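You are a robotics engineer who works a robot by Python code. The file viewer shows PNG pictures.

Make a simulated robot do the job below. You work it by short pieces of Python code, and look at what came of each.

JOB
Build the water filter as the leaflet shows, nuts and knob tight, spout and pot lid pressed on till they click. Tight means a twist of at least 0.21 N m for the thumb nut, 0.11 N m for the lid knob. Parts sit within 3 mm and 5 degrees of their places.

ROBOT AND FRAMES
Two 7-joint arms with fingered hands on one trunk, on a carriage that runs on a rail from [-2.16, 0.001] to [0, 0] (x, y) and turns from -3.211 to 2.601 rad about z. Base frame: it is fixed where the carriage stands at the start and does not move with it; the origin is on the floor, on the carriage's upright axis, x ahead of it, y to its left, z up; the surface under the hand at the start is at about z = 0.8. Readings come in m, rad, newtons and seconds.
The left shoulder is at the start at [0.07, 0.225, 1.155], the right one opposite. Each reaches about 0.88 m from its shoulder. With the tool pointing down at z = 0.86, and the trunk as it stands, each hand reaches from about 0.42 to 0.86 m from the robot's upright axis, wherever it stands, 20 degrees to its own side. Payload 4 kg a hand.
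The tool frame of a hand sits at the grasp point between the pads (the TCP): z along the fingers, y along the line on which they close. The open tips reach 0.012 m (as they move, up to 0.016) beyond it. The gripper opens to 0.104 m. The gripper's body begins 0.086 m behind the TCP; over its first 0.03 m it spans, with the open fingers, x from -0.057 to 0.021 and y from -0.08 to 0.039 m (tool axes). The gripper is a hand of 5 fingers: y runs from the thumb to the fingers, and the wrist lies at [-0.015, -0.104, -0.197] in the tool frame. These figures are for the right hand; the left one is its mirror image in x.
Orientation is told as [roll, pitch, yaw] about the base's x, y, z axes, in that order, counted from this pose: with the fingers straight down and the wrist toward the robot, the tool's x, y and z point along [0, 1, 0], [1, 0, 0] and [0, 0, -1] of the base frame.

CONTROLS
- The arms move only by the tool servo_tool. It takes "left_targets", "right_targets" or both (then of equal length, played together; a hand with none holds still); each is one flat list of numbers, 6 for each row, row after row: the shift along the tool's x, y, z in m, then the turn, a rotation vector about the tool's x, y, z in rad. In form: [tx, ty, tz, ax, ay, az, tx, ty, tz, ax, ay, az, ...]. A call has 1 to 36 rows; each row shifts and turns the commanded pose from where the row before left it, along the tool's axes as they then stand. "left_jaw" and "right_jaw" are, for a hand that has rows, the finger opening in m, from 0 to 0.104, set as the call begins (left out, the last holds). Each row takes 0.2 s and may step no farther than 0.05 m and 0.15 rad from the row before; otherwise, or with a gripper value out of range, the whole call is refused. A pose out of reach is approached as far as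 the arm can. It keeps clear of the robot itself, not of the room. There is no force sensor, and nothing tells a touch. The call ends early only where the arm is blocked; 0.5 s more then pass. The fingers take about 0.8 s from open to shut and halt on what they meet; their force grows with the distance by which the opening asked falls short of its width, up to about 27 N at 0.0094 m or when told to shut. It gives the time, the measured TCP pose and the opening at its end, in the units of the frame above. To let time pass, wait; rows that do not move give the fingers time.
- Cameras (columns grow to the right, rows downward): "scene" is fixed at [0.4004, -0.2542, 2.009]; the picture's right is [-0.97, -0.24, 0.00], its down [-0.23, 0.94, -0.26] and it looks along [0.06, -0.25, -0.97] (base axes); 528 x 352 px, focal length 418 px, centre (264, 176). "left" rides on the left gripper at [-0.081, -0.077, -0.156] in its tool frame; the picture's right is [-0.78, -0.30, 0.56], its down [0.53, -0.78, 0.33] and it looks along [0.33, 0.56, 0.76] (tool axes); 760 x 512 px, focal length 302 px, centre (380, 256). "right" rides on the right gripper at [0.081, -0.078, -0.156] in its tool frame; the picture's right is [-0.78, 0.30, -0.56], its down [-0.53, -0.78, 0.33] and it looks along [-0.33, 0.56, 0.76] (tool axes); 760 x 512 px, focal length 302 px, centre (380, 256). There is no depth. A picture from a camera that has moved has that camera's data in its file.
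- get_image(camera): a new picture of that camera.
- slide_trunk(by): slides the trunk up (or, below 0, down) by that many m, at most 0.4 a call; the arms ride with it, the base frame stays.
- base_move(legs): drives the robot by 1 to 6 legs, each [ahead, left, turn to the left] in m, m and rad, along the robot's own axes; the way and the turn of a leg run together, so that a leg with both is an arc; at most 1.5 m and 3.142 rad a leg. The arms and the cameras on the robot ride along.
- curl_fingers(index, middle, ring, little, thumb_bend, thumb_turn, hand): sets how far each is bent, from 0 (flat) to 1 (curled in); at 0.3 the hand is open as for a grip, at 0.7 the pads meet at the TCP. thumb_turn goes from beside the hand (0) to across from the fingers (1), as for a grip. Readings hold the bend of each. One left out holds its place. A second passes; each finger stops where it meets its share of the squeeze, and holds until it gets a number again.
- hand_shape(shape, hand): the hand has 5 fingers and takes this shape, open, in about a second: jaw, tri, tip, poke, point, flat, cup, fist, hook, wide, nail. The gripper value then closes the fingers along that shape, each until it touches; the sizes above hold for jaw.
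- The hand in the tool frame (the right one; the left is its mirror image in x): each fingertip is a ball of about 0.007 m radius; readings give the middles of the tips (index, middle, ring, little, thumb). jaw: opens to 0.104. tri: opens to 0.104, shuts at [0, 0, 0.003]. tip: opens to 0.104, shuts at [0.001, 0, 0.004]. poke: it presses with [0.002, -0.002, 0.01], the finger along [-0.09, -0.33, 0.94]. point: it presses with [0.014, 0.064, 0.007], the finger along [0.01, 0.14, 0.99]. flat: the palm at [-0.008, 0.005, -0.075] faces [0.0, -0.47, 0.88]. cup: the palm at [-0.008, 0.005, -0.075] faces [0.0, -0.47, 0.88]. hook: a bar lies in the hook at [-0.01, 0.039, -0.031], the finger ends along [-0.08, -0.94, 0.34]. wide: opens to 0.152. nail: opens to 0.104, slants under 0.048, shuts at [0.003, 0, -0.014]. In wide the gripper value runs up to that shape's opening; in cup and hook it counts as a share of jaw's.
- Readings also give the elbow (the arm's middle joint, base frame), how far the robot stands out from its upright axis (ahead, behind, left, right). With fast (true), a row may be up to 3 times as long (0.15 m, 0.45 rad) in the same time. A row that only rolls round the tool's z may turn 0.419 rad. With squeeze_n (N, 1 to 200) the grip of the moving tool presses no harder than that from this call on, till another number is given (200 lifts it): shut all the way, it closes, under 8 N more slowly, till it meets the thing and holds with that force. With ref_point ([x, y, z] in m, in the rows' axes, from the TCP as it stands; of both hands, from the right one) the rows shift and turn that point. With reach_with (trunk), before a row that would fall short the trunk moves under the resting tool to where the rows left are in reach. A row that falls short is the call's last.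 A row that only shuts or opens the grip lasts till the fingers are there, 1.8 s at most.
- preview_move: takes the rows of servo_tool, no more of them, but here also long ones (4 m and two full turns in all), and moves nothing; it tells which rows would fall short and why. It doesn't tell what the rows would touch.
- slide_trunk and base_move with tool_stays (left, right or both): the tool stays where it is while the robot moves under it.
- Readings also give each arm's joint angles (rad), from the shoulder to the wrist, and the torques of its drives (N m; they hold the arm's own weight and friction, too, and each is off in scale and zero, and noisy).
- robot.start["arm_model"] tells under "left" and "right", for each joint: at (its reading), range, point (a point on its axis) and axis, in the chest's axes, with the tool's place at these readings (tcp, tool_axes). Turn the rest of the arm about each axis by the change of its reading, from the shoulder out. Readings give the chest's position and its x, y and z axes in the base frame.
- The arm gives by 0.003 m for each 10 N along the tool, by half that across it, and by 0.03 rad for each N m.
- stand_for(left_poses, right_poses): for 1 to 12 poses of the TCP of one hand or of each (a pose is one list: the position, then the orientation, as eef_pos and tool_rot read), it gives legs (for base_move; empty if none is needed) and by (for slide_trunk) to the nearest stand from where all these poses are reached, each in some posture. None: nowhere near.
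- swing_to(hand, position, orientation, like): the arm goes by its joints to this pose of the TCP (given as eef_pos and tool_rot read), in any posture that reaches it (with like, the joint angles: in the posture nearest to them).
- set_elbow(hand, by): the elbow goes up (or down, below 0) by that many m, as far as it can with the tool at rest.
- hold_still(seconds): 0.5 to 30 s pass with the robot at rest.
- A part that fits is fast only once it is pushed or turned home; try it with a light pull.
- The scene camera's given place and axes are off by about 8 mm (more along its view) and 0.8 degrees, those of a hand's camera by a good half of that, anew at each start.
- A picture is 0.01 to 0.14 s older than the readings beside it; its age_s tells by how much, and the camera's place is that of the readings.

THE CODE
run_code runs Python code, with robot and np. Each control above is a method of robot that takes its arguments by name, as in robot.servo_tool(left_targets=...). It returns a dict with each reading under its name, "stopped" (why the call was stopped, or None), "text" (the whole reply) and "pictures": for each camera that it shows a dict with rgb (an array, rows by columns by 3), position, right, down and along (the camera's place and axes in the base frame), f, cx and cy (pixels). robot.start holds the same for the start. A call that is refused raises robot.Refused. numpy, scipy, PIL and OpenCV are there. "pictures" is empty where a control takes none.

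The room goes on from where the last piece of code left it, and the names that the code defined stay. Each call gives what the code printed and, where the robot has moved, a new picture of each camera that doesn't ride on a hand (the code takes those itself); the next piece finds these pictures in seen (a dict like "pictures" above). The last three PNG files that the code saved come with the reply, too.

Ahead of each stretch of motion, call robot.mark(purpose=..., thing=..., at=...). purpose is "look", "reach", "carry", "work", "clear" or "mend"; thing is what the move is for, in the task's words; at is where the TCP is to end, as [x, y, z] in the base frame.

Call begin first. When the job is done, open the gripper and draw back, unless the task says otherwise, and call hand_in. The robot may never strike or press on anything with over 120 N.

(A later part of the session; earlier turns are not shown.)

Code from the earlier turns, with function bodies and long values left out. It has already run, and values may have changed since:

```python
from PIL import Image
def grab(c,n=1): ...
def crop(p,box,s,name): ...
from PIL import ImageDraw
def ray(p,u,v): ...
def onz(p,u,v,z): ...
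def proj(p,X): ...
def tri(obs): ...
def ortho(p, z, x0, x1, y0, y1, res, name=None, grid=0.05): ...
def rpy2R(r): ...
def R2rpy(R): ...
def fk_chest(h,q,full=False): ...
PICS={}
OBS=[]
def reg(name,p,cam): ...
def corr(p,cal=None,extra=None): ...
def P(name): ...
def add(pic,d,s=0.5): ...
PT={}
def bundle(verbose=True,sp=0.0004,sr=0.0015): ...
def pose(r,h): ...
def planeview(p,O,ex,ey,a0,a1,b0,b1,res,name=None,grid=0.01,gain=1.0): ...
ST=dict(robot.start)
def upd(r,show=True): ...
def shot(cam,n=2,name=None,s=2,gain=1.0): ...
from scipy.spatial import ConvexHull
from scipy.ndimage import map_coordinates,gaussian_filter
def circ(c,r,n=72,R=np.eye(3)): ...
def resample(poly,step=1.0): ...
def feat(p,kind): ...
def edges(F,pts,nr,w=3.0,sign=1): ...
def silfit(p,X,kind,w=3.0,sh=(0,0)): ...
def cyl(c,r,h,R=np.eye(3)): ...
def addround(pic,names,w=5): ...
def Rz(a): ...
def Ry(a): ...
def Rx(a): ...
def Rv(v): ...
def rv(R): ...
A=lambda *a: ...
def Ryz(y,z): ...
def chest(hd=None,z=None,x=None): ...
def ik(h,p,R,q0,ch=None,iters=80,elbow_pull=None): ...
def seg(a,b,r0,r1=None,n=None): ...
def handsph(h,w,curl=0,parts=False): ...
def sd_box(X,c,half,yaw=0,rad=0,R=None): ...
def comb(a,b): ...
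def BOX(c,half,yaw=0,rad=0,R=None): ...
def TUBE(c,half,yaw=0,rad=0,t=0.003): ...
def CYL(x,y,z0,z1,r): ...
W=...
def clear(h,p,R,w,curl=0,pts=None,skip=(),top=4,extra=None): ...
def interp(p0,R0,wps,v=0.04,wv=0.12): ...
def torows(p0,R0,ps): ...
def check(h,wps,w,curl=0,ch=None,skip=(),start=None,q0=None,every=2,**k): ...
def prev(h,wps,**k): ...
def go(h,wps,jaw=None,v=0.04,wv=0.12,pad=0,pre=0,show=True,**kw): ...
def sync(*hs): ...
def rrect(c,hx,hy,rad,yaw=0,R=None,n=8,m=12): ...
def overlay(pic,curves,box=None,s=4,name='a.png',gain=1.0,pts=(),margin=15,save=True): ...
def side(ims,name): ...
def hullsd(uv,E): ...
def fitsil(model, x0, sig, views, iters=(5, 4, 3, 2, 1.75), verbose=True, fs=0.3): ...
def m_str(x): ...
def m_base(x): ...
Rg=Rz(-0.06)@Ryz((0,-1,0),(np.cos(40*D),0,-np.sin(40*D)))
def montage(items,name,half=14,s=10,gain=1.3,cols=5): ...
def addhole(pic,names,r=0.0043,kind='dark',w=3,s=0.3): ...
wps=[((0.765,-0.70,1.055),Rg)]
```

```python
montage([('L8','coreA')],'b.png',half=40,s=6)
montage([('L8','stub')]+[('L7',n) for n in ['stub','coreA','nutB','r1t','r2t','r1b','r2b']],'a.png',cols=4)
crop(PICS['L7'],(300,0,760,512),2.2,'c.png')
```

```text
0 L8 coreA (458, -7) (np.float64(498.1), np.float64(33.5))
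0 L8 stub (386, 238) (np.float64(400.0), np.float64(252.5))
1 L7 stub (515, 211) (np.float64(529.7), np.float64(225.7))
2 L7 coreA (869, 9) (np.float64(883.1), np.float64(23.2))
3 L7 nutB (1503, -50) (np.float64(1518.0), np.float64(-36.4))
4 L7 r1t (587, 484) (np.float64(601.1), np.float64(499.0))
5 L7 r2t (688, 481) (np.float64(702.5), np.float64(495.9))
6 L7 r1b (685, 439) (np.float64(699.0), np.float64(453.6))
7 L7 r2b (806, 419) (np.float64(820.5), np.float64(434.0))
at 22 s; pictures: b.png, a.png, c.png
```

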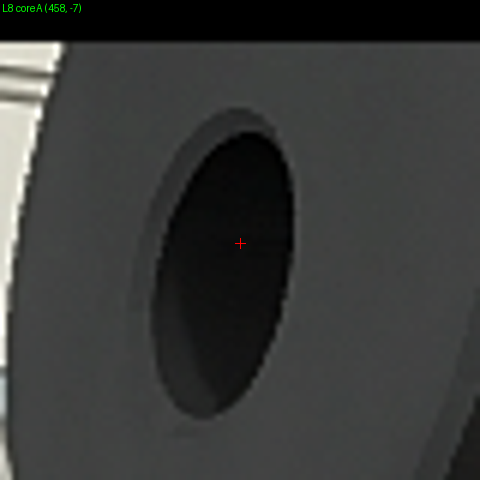

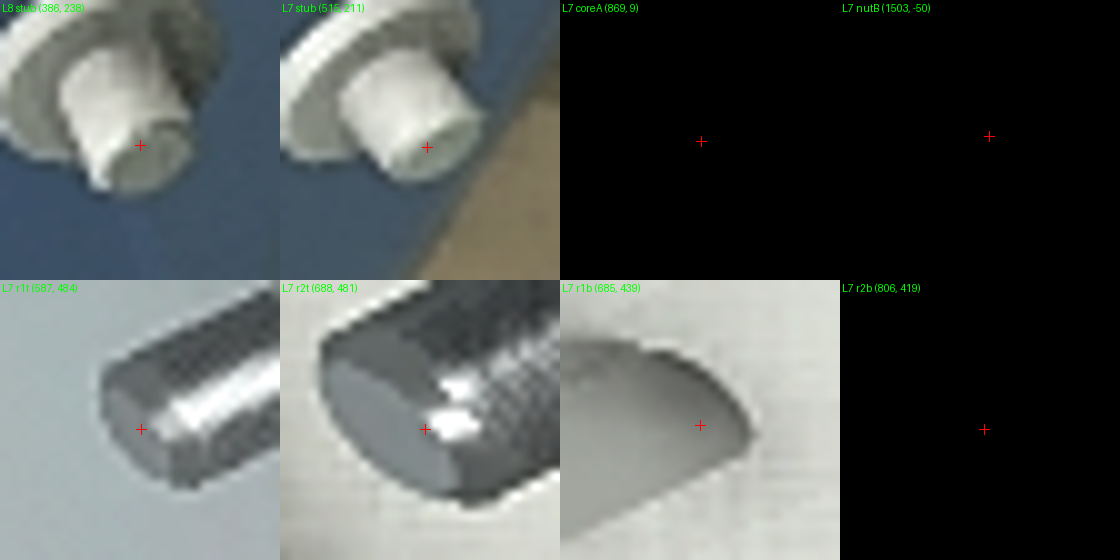

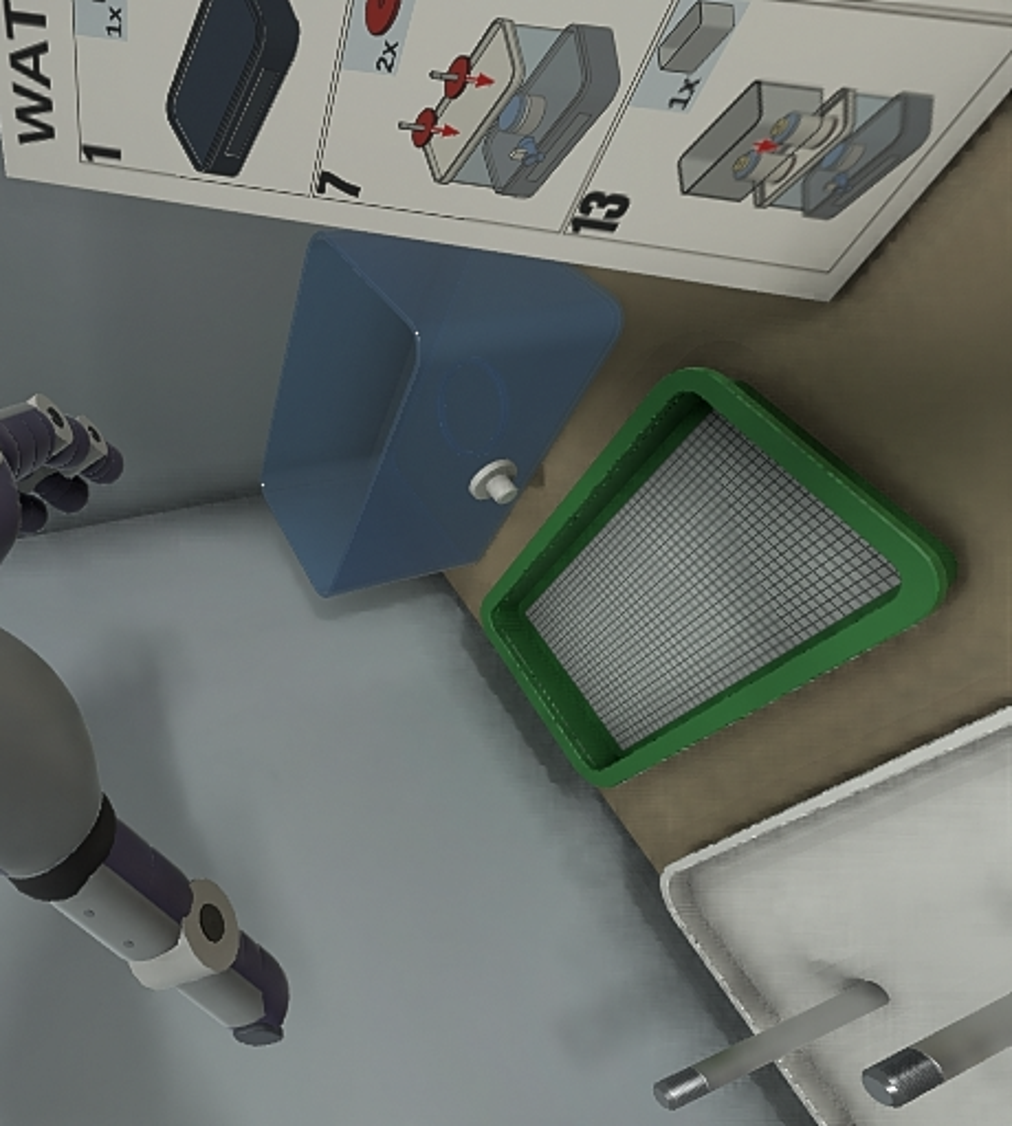

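```python
add('L8',dict(coreA=(495.2,38.8)),0.8);add('L8',dict(stub=(400.8,253.8)),0.4);add('L7',dict(stub=(530.5,226),r1t=(600.5,499.2),r2t=(699,495.8)),0.5)
bundle(sp=0.0007,sr=0.0013)
ZT=PT['tc'][2]
def m_str(x):
    cx,cy,yaw,zt,hx,hy,rad,ins,zb=x
    return np.vstack([rrect((cx,cy,zt),hx,hy,rad,yaw,m=2),rrect((cx,cy,zt-0.003),hx,hy,rad,yaw,m=2),rrect((cx,cy,zb),hx-ins,hy-ins,rad-ins,yaw,m=2)])
xs=fitsil(m_str,[0.832,-0.713,-0.06,0.827,0.095,0.058,0.018,0.005,ZT],[.01,.01,.05,.01,.003,.003,.003,.002,.002],[('L1','green'),('L4','green'),('L5','green'),('L7','green'),('L8','green')],iters=(8,5,3,2))
def m_tank(x):
    cx,cy,yaw,zt,hx,hy,rad,zb=x
    return np.vstack([rrect((cx,cy,zt),hx,hy,rad,yaw,m=4),rrect((cx,cy,zb),hx,hy,rad,yaw,m=4)])
xt=fitsil(m_tank,[0.836,-0.867,0,0.912,0.095,0.058,0.018,ZT],[.01,.01,.05,.01,.003,.003,.003,.002],[('L1','blue'),('L4','blue'),('L5','blue'),('L7','blue'),('L8','blue'),('S0','blue')],iters=(6,4,3,2))
overlay('L7',[m_str(xs),m_tank(xt)],gain=1.6,name='a.png');overlay('L8',[m_str(xs),m_tank(xt)],gain=1.6,name='b.png')
```

```text
scene [ 0.0002  0.0047  0.0002 -0.0155 -0.0089 -0.0087] [0.0043 0.0052 0.0024 0.0042 0.0035 0.0019]
left [ 0.003   0.0009 -0.0038 -0.0061 -0.0027 -0.0013] [0.0016 0.0013 0.0017 0.0021 0.0018 0.002 ]
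right [-0.0004  0.001  -0.002  -0.0035 -0.0058  0.0043] [0.0015 0.0013 0.0021 0.0018 0.0025 0.0021]
ccA [ 0.4115 -0.5093  0.8051] [0.0011 0.0014 0.0025] []
ccB [ 0.314  -0.5182  0.8051] [0.001  0.0014 0.0025] []
ckA [ 0.6159 -0.6804  0.8388] [0.0014 0.0017 0.0024] []
ckB [ 0.288  -0.6976  0.8387] [0.001  0.0017 0.0024] []
coreA [ 0.6161 -0.6807  0.875 ] [0.0013 0.0016 0.0022] []
coreB [ 0.2882 -0.6973  0.875 ] [0.001  0.0016 0.0022] []
cwA [ 0.4471 -0.4268  0.8038] [0.0011 0.0013 0.0025] []
cwB [ 0.3514 -0.4147  0.8038] [0.001  0.0013 0.0025] []
knob [ 0.4382 -0.586   0.824 ] [0.0013 0.0018 0.0038] []
nutA [ 0.5567 -0.39    0.814 ] [0.0013 0.0013 0.0025] []
nutB [ 0.5921 -0.6197  0.8142] [0.0014 0.0016 0.0025] []
plid [ 0.8334 -0.4217  0.8182] [0.0022 0.0016 0.003 ] []
pot [ 0.9052 -0.4328  0.8404] [0.0024 0.0017 0.0029] []
r1b [ 0.8781 -0.5561  0.8147] [0.002  0.0016 0.0024] []
r1t [ 0.8796 -0.5573  0.9159] [0.0017 0.0015 0.0021] []
r2b [ 0.7924 -0.5561  0.8146] [0.0018 0.0015 0.0024] []
r2t [ 0.7937 -0.5571  0.9154] [0.0016 0.0015 0.0021] [('R0', [1.1, -0.7])]
stub [ 0.8364 -0.7934  0.8337] [0.0019 0.002  0.0023] []
tc [ 0.9528 -0.3679  0.803 ] [0.0023 0.0015 0.0024] [('L0', [-0.3, -1.1])]
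washA [ 0.447  -0.4266  0.806 ] [0.0013 0.0014 0.0026] []
washB [ 0.3516 -0.4144  0.806 ] [0.0012 0.0014 0.0026] []
rms 0.5548650431478174
fit [ 0.8257 -0.7113 -0.0595  0.8267  0.0916  0.0584  0.0176  0.0067  0.8035] 
 sd [0.0003 0.0001 0.001  0.0002 0.0002 0.0001 0.0003 0.0002 0.0002] n/med [(174, 0.3), (179, 0.19), (180, 0.24), (193, 0.28), (186, 0.18)]
fit [ 0.8358 -0.8658 -0.0056  0.9107  0.0946  0.0565  0.0164  0.802 ] 
 sd [0.0002 0.0002 0.002  0.0002 0.0002 0.0002 0.0006 0.0003] n/med [(141, 0.16), (136, 0.15), (138, 0.18), (164, 0.23), (119, 0.42), (199, 0.39)]
at 22 s; pictures: a.png, b.png
```

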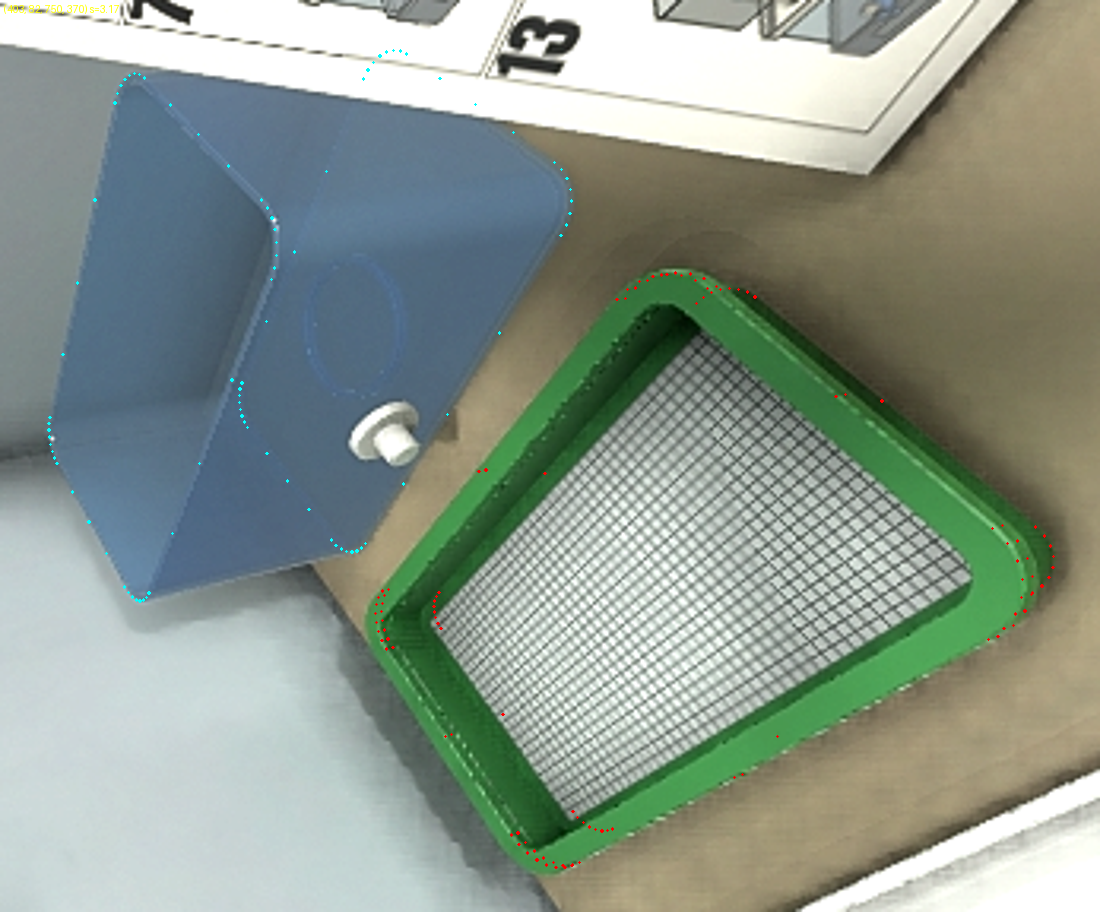

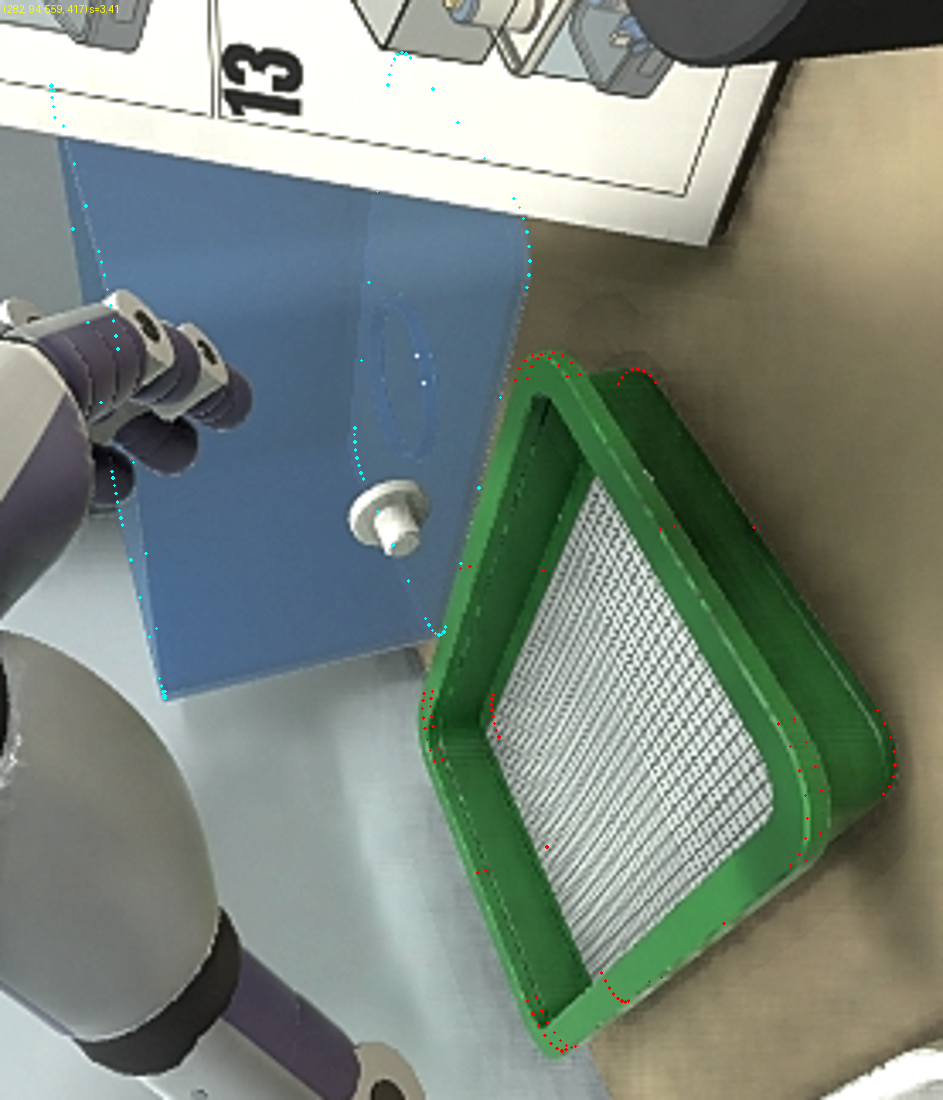

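```python
W['table']=BOX((0.49,-0.657,ZT-0.02),(0.463,0.293,0.02));W['wallx']=lambda X:0.958-X[:,0]
W['tank']=TUBE((0.836,-0.866,0.857),(0.0946,0.0567,0.054),0,0.0165);W['stub']=BOX((0.8364,-0.801,0.8337),(0.012,0.008,0.012))
W['strainer']=TUBE((0.829,-0.7115,0.8155),(0.095,0.058,0.0125),-0.06,0.017,0.009)
W['base']=BOX((0.606,-0.501,0.83),(0.102,0.066,0.028),0,0.025);W['plate']=BOX((0.835,-0.556,0.813),(0.1,0.063,0.011),0,0.02)
for n,k,r_,in [('rod1','r1t',.004),('rod2','r2t',.004),('pot','pot',.026),('plid','plid',.026),('coreA','coreA',.0155),('coreB','coreB',.0155),('nutA','nutA',.016),('nutB','nutB',.016),('knob','knob',.016)]:
    W[n]=CYL(PT[k][0],PT[k][1],ZT,PT[k][2],r_)
pg=A(0.829,-0.7115,0.818)+Rz(-0.06)@A(-0.043,0,0)
wps=[(pg+A(-0.008,0,0.025),Rg,0.03),(pg,Rg,0.012)]
check('left',wps,0.14,every=1);prev('left',wps)
go('left',wps)
go('left',[],jaw=0.0,pad=1,squeeze_n=15);print(ST['left_fingertips'],ST['left_bend'])
shot('left',1,'a.png',gain=1.4)
```

```text
0 [ 0.771 -0.704  0.867] err 0.0 0.0 q [ 1.93  1.69 -1.75  0.72  1.04 -0.67 -0.68] el [ 0.47 -0.32  0.98] [(21, 'ring', 'tank'), (21, 'middle', 'tank'), (22, 'little', 'tank')]
1 [ 0.778 -0.709  0.843] err 0.0 0.0 q [ 1.9   1.65 -1.87  0.63  1.19 -0.57 -0.7 ] el [ 0.47 -0.33  0.98] [(16, 'ring', 'tank'), (16, 'little', 'tank'), (16, 'middle', 'tank')]
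2 [ 0.781 -0.709  0.835] err 0.0 0.0 q [ 1.89  1.64 -1.91  0.6   1.25 -0.54 -0.71] el [ 0.47 -0.33  0.98] [(14, 'index', 'strainer'), (14, 'thumb', 'strainer'), (14, 'thumb', 'plate')]
3 [ 0.783 -0.709  0.826] err 0.0 0.0 q [ 1.87  1.63 -1.96  0.57  1.32 -0.5  -0.73] el [ 0.46 -0.34  0.98] [(7, 'thumb', 'strainer'), (8, 'thumb', 'plate'), (9, 'index', 'strainer')]
4 [ 0.786 -0.709  0.818] err 0.0 0.0 q [ 1.84  1.61 -2.02  0.53  1.41 -0.46 -0.75] el [ 0.46 -0.34  0.98] [(0, 'thumb', 'strainer'), (5, 'index', 'strainer'), (6, 'thumb', 'plate')]
every row is in reach
left fingertips at the last pose, as now bent (base frame): [[0.772, -0.784, 0.819], [0.784, -0.786, 0.831], [0.792, -0.786, 0.846], [0.786, -0.782, 0.873], [0.785, -0.631, 0.823]]
left t 23.9 pos [ 0.7872 -0.7088  0.8164] err mm [ 1.1  0.1 -1.6] rot err [-0. -0. -0.] w 0.1408 
  q [1.791, 1.595, -2.011, 0.494, 1.501, -0.447, -0.799] el [0.4532, -0.3447, 0.9842] chest z 0.9919 
  tq [3.67, -6.45, 3.22, -1.93, -0.05, 0.86, 0.07]
Traceback (most recent call last):
  File "code20", line 12, in <module>
    go('left',[],jaw=0.0,pad=1,squeeze_n=15);print(ST['left_fingertips'],ST['left_bend'])
    ~~^^^^^^^^^^^^^^^^^^^^^^^^^^^^^^^^^^^^^^
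  File "code10", line 113, in go
    ps=[CMD[h]]*pre+interp(*CMD[h],wps,v,wv);ps+=[ps[-1]]*pad
                                                  ~~^^^^
IndexError: list index out of range
at 24 s; pictures: scene
```

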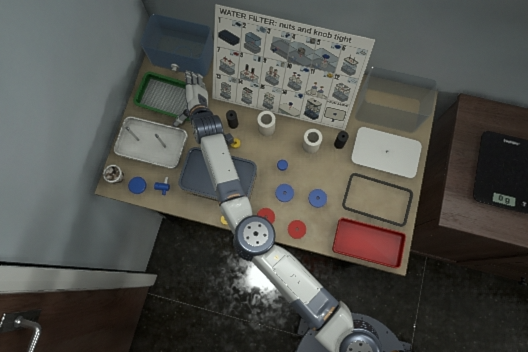

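```python
def grip(h,w,n=1,**kw):
    r=go(h,[],jaw=w,pre=n,**kw);print('  tips',ST[h+'_fingertips'],ST[h+'_bend']);return r
shot('left',1,'b.png',1.5,gain=1.4)
grip('left',0.0,squeeze_n=15)
shot('left',1,'a.png',gain=1.4)
```

```text
pic L10
left t 25.6 pos [ 0.7865 -0.7094  0.8185] err mm [ 0.4 -0.5  0.5] rot err [0.    0.001 0.001] w 0.1189 
  q [1.794, 1.595, -2.007, 0.496, 1.497, -0.45, -0.801] el [0.4532, -0.3447, 0.9842] chest z 0.9919 
  tq [3.93, -6.22, 2.78, -1.18, -0.02, 0.55, 0.16]
  tips [[-0.0049, 0.068, -0.0042], [0.0123, 0.065, 0.0011], [0.0267, 0.0624, -0.0014], [0.043, 0.0553, -0.019], [-0.0002, -0.0635, -0.0014]] [0.26, 0.27, 0.29, 0.31, 0.16, 0.97]
pic L11
at 26 s; pictures: scene, b.png, a.png
```

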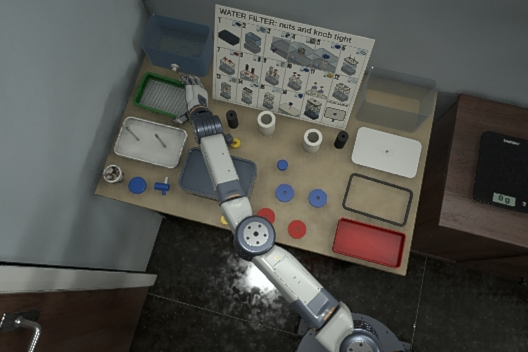

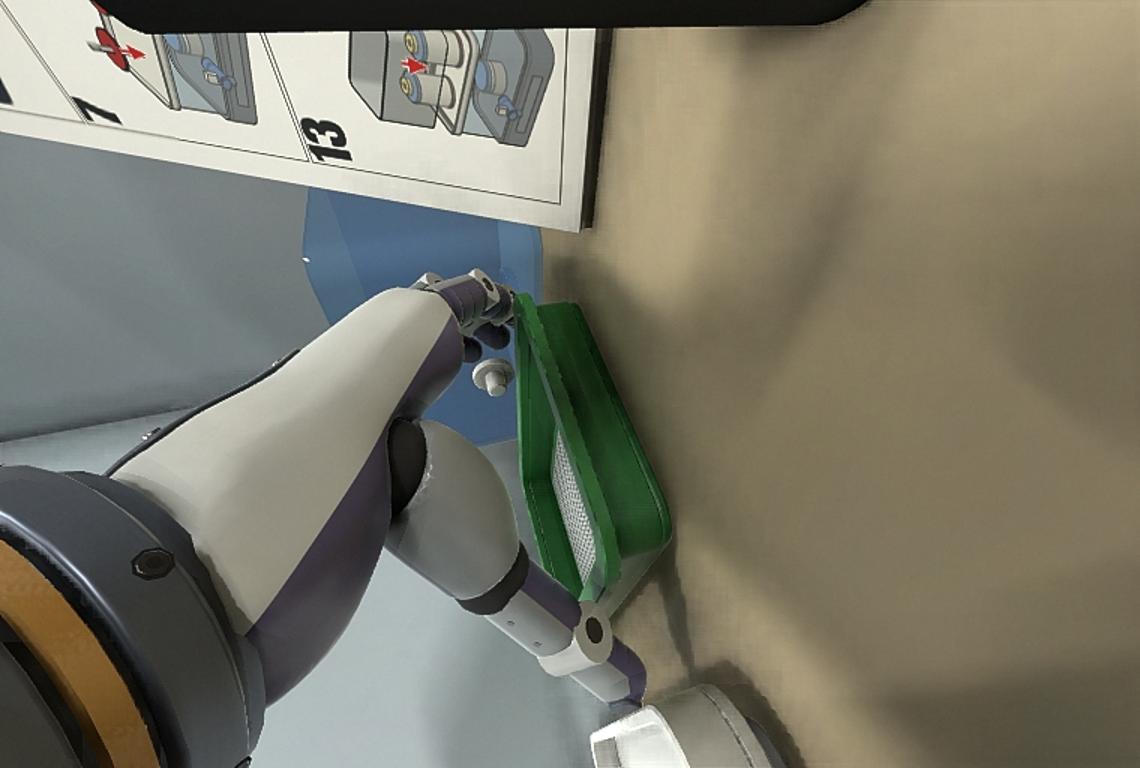

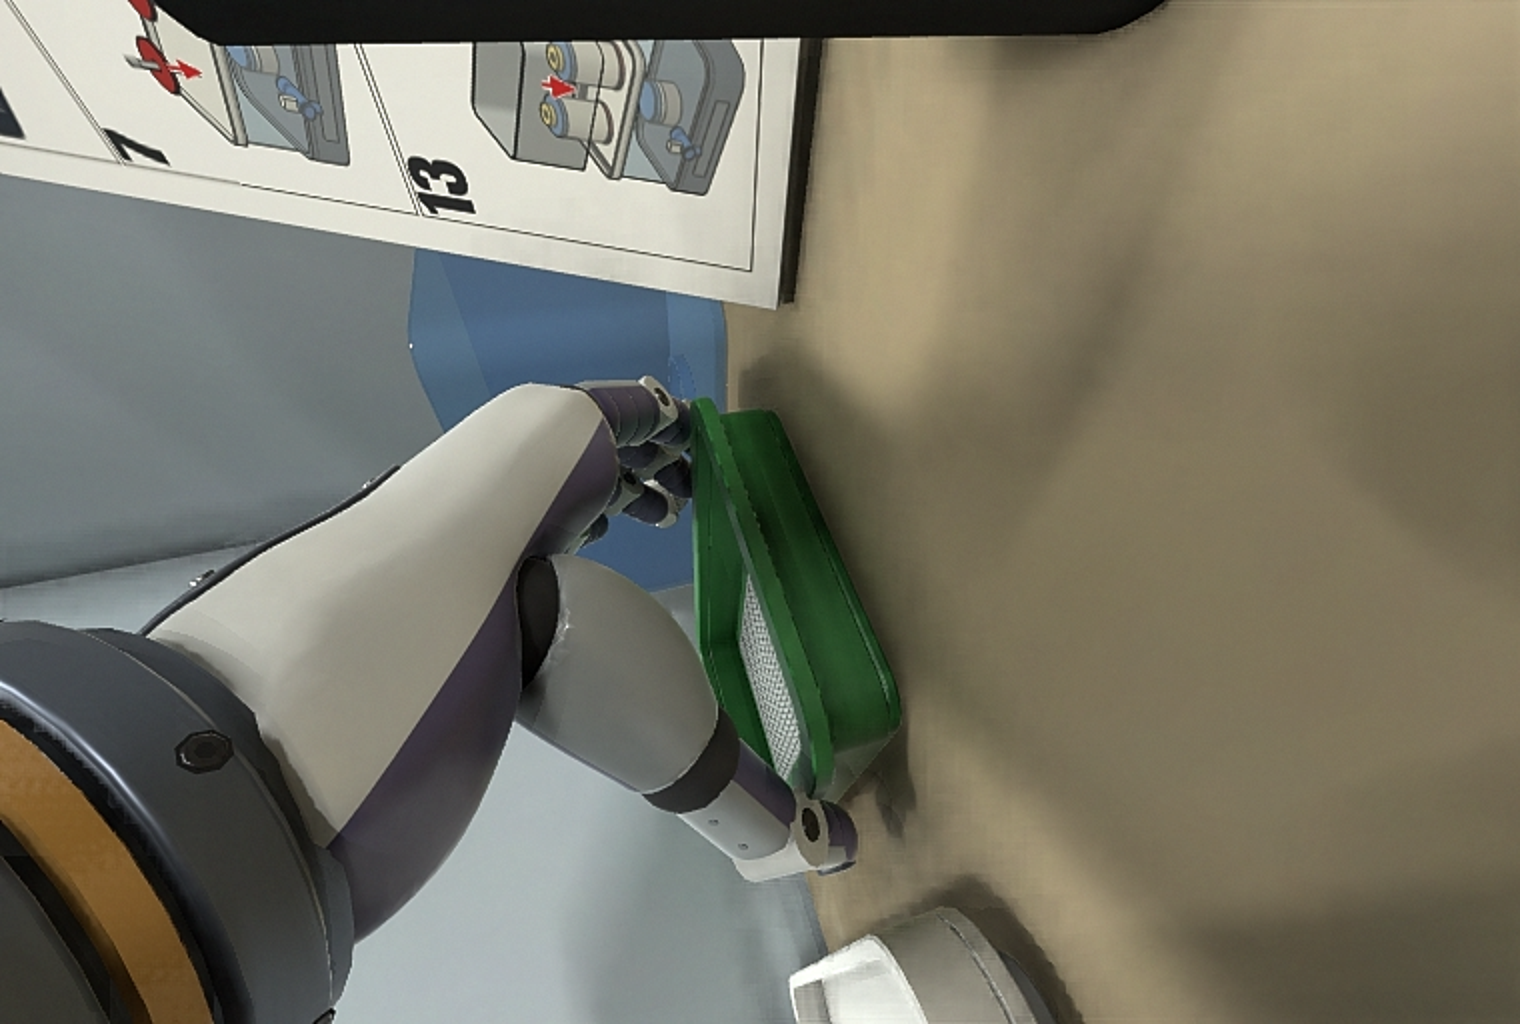

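```python
robot.mark(purpose='carry',thing='green strainer, to wait on the lid',at=[0.10,-0.70,0.835])
go('left',[(pg+A(-0.002,0,0.02),Rg,0.01),(pg+A(-0.008,0,0.05),Rg,0.02)])
n=shot('left',1,'a.png',gain=1.4)
a=PICS['L11']['rgb'];b=PICS[n]['rgb']
Image.fromarray(np.dstack([a[...,1],b[...,1],b[...,1]])*2).crop((280,150,520,470)).resize((720,960)).save('b.png')
```

```text
left t 27.1 pos [ 0.7802 -0.7092  0.8676] err mm [ 2.1 -0.3 -0.4] rot err [-0.001  0.002  0.001] w 0.1106 
  q [1.906, 1.635, -1.752, 0.583, 1.164, -0.63, -0.789] el [0.4599, -0.3358, 0.9897] chest z 0.9919 
  tq [3.34, -9.51, 3.53, 0.72, -0.17, 0.94, 0.12]
pic L12
at 28 s; pictures: scene, a.png, b.png
```

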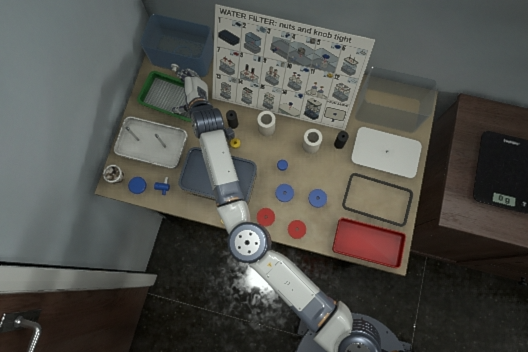

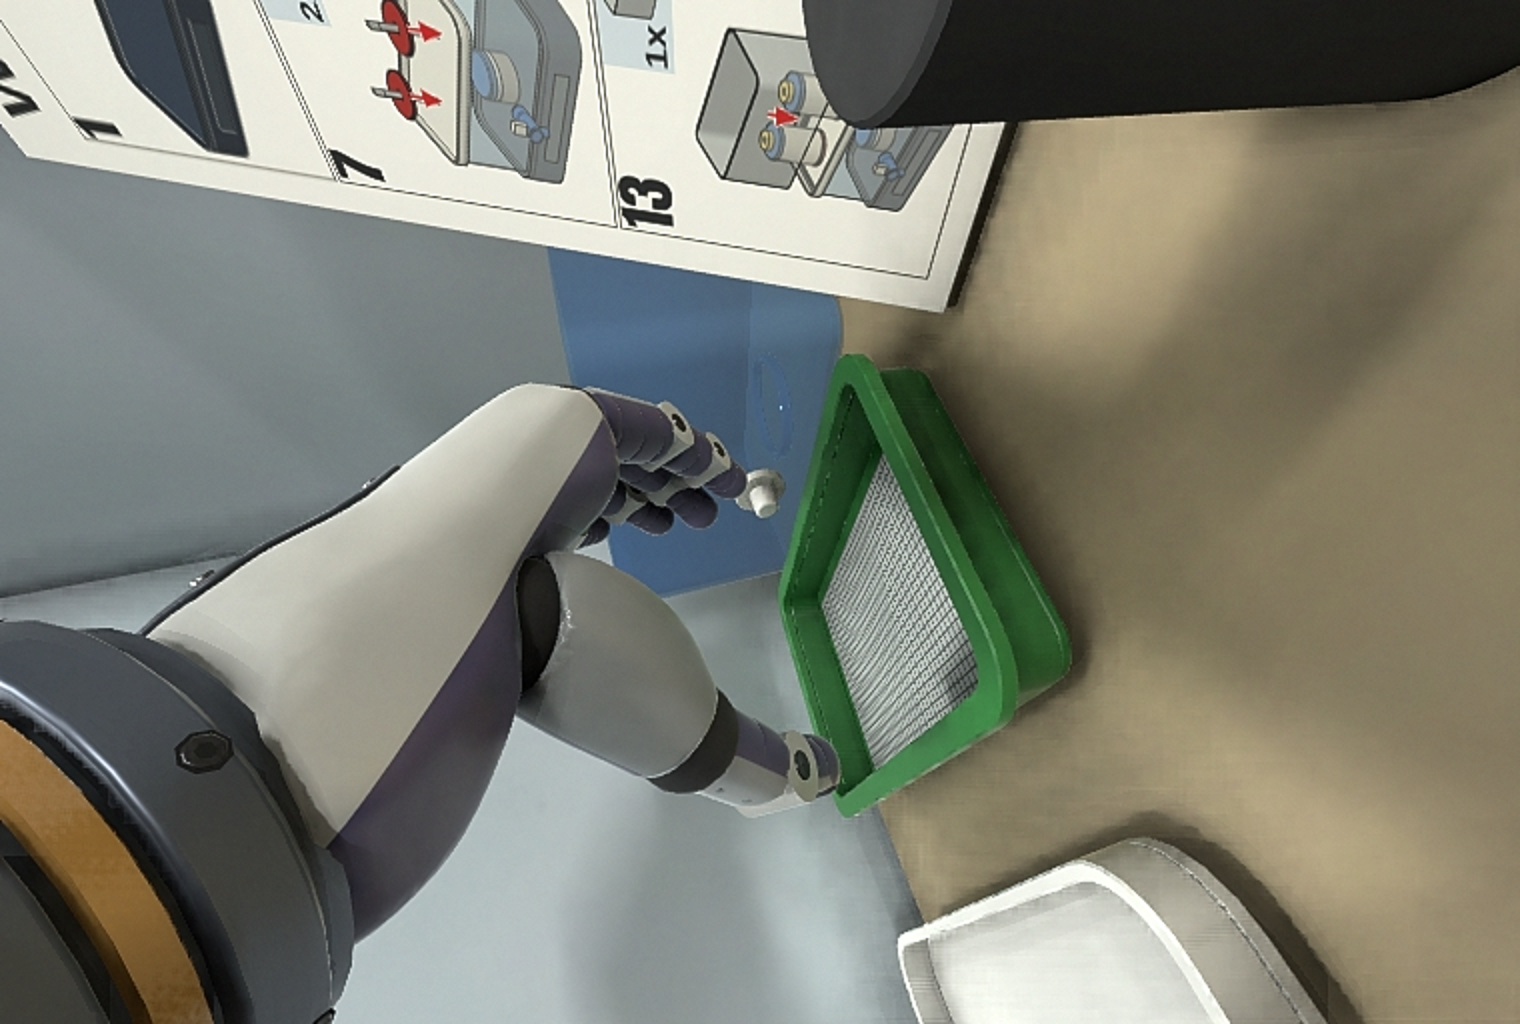

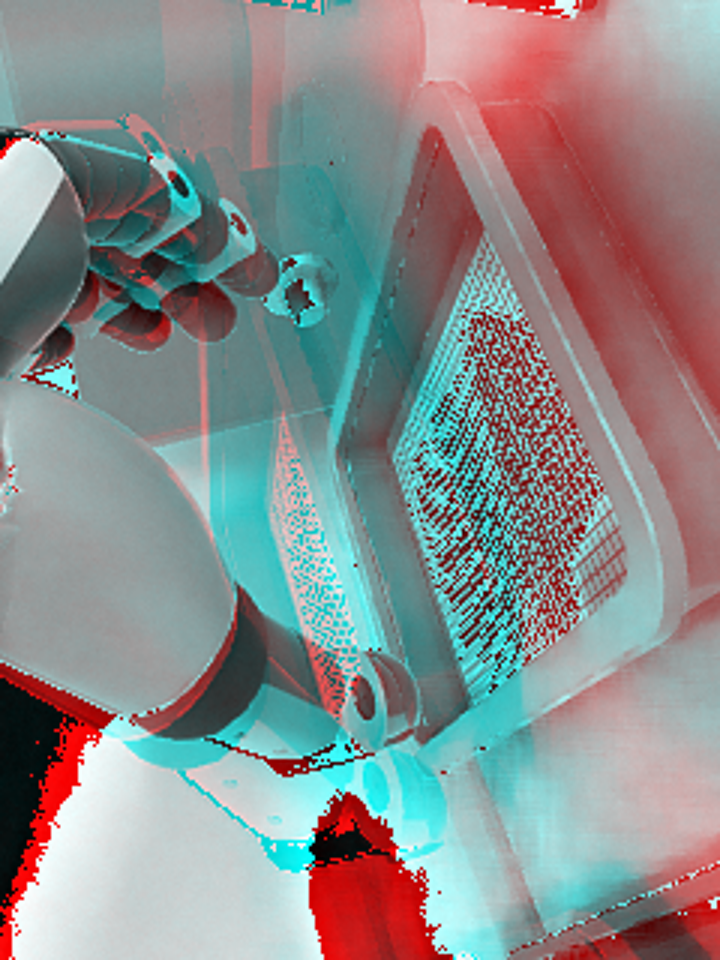

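```python
print(ST['left_fingertips'],ST['left_bend'])
xs0=A(0.829,-0.7115,-0.06,0.828,0.095,0.058,0.0176,0.0067,0.8035)
xs0=fitsil(m_str,xs0,[.01,.01,.05,.01,.003,.003,.003,.002,.002],[('L1','green'),('L4','green'),('L5','green'),('L7','green'),('L8','green')],iters=(3,3,2))
sh=shot('scene',3)
xs1=fitsil(m_str,xs0,[.01,.01,.05,0,0,0,0,0,0],[('L12','green')],iters=(10,8,5,3,2))
xs11=fitsil(m_str,xs0,[.01,.01,.05,0,0,0,0,0,0],[('L11','green')],iters=(8,5,3,2))
overlay('L12',[m_str(xs1)],gain=1.6,name='a.png')
p,R=pose(PICS['L11']['st'],'left');tips=np.array(PICS['L11']['st']['left_fingertips'])@R.T+p;print(tips)
overlay('L11',[m_str(xs11)],box=(270,170,480,460),s=4,gain=2.2,name='b.png',pts=tips)
```

```text
[[-0.0046, 0.0625, -0.002], [0.0111, 0.056, 0.0028], [0.027, 0.0603, -0.0008], [0.0428, 0.0557, -0.0177], [0.0005, -0.056, 0.0021]] [0.3, 0.33, 0.29, 0.31, 0.38, 0.98]
fit [ 0.8306 -0.7116 -0.0601  0.8267  0.0965  0.0583  0.0177  0.0067  0.8036] 
 sd [0.0002 0.0001 0.0009 0.0002 0.0002 0.0001 0.0003 0.0002 0.0002] n/med [(190, 0.25), (179, 0.18), (179, 0.24), (200, 0.25), (185, 0.19)]
pic S13
fit [ 0.8202 -0.7149 -0.1141  0.8267  0.0965  0.0583  0.0177  0.0067  0.8036] 
 sd [0.0002 0.0001 0.002  0.     0.     0.     0.     0.     0.    ] n/med [(128, 0.62)]
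fit [ 0.8283 -0.6966 -0.0501  0.8267  0.0965  0.0583  0.0177  0.0067  0.8036] 
 sd [0.0001 0.0005 0.0052 0.     0.     0.     0.     0.     0.    ] n/med [(96, 0.14)]
[[ 0.7761 -0.7769  0.8175]
 [ 0.7914 -0.7748  0.8272]
 [ 0.7989 -0.7726  0.8398]
 [ 0.7963 -0.7654  0.8636]
 [ 0.7891 -0.6459  0.8192]]
at 30 s; pictures: a.png, b.png
```

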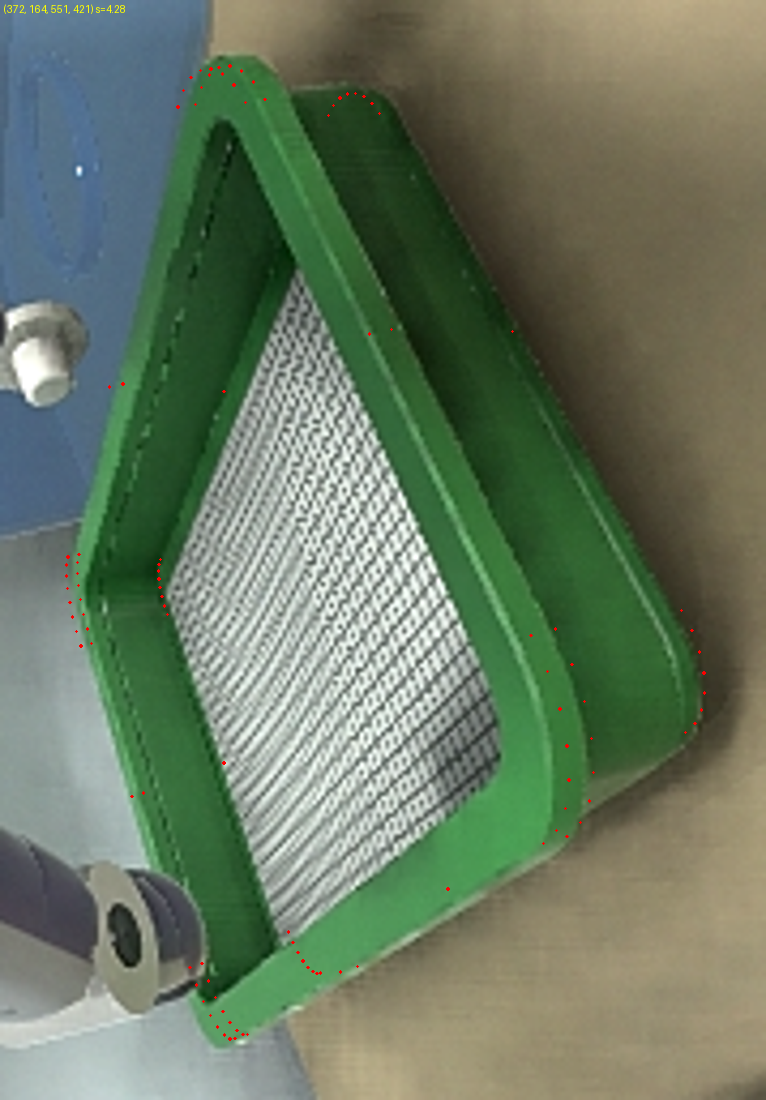

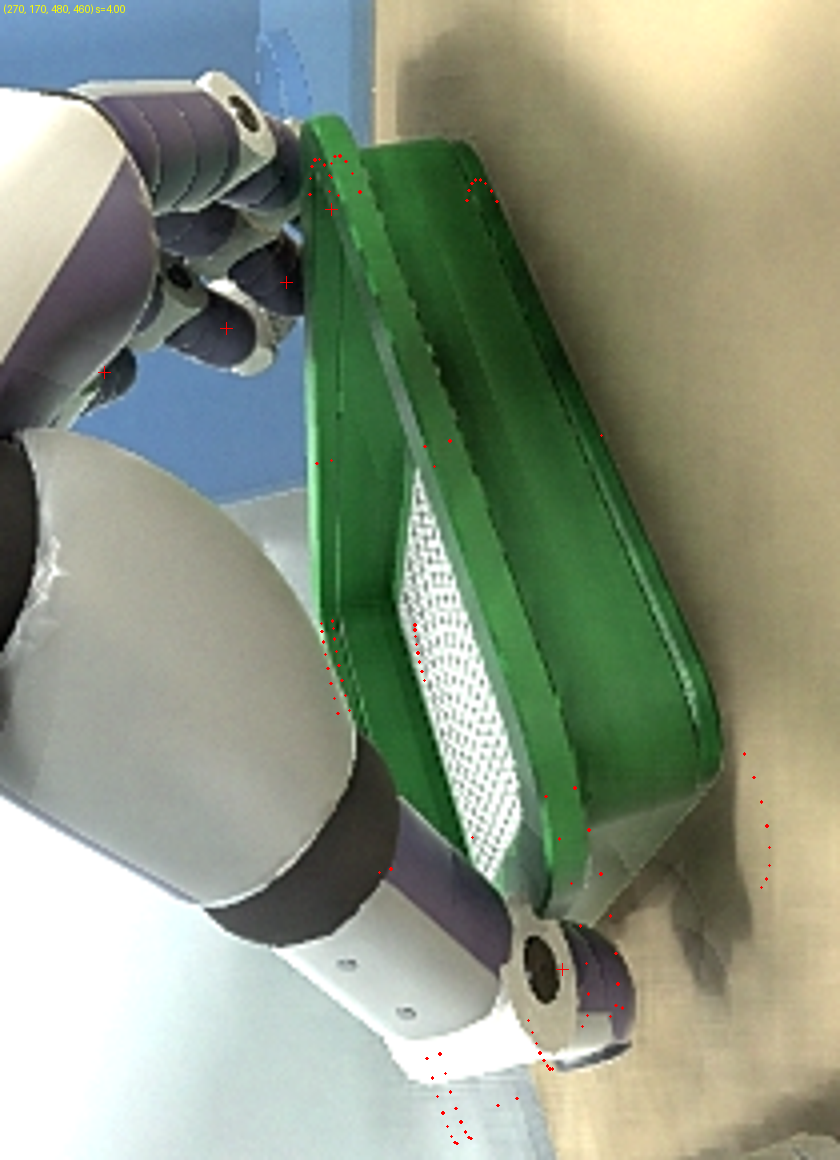

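```python
def score(model,x,views):
    m=model(x);M=m if isinstance(m,list) else [m];t=0
    for v in views:
        p=P(v[0]) if isinstance(v[0],str) else v[0];F=feat(p,v[1]) if isinstance(v[1],str) else v[1]
        uv=proj(p,M[v[2] if len(v)>2 else 0]);pts,nr=resample(uv[ConvexHull(uv).vertices])
        g=lambda q:map_coordinates(F,[q[:,1]-.5,q[:,0]-.5],order=1,mode='nearest')
        t+=np.mean(np.sqrt(np.clip(g(pts-1.5*nr)-g(pts+1.5*nr),0,None)))
    return t
def multifit(model,x0,sig,views,n=12,iters=(10,6,4,2.5,2),seed=0):
    rs=np.random.RandomState(seed);best=[]
    for i in range(n):
        x=np.array(x0,float)+(rs.randn(len(x0))*np.array(sig)*0.6 if i else 0)
        try:x=fitsil(model,x,sig,views,iters,verbose=False);best.append((score(model,x,views),x))
        except Exception as e:pass
    best.sort(key=lambda t:-t[0])
    for s_,x in best[:3]:print(round(s_,3),x.round(4))
    return best[0][1]
def m_str6(x):
    R=Rz(x[3])@Ry(x[4])@Rx(x[5]);c=np.array(x[:3]);hx,hy,rad,ins,H=0.0962,0.0583,0.0177,0.0067,0.0235
    return np.vstack([rrect(c,hx,hy,rad,R=R,m=2),rrect(c-R[:,2]*0.0035,hx,hy,rad,R=R,m=2),rrect(c-R[:,2]*H,hx-ins,hy-ins,rad-ins,R=R,m=2)])
x0=[0.8306,-0.7116,0.827,-0.06,0,0]
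x10=multifit(m_str6,x0,[.005,.005,.002,.03,0,0],[('L10','green')],6)
x11=multifit(m_str6,x10,[.005,.005,.002,.03,.03,.03],[('L11','green')],8)
x12=multifit(m_str6,x10,[.01,.008,.002,.05,0,0],[('L12','green'),('S13','green')],10)
side([overlay('L10',[m_str6(x10)],box=(300,170,480,460),s=3,gain=2,save=False),overlay('L11',[m_str6(x11)],box=(300,170,480,460),s=3,gain=2,save=False),overlay('L12',[m_str6(x12)],box=(370,160,550,450),s=3,gain=2,save=False)],'a.png')
overlay('S13',[m_str6(x12),m_str6(x10)],gain=1.8,name='b.png')
```

```text
0.602 [ 0.8345 -0.7114  0.8227 -0.0471  0.      0.    ]
0.602 [ 0.8345 -0.7114  0.8227 -0.047   0.      0.    ]
0.602 [ 0.8345 -0.7114  0.8227 -0.047   0.      0.    ]
0.566 [ 0.8353 -0.7109  0.8238 -0.0476 -0.0001  0.001 ]
0.566 [ 0.8348 -0.711   0.8237 -0.0503  0.0029  0.0003]
0.565 [ 0.8346 -0.7108  0.8239 -0.0478  0.0024  0.0013]
1.155 [ 0.8204 -0.7153  0.825  -0.1145  0.      0.    ]
1.039 [ 0.83   -0.7176  0.8189 -0.1188  0.      0.    ]
1.033 [ 0.8301 -0.7177  0.8187 -0.1149  0.      0.    ]
at 30 s; pictures: a.png, b.png
```

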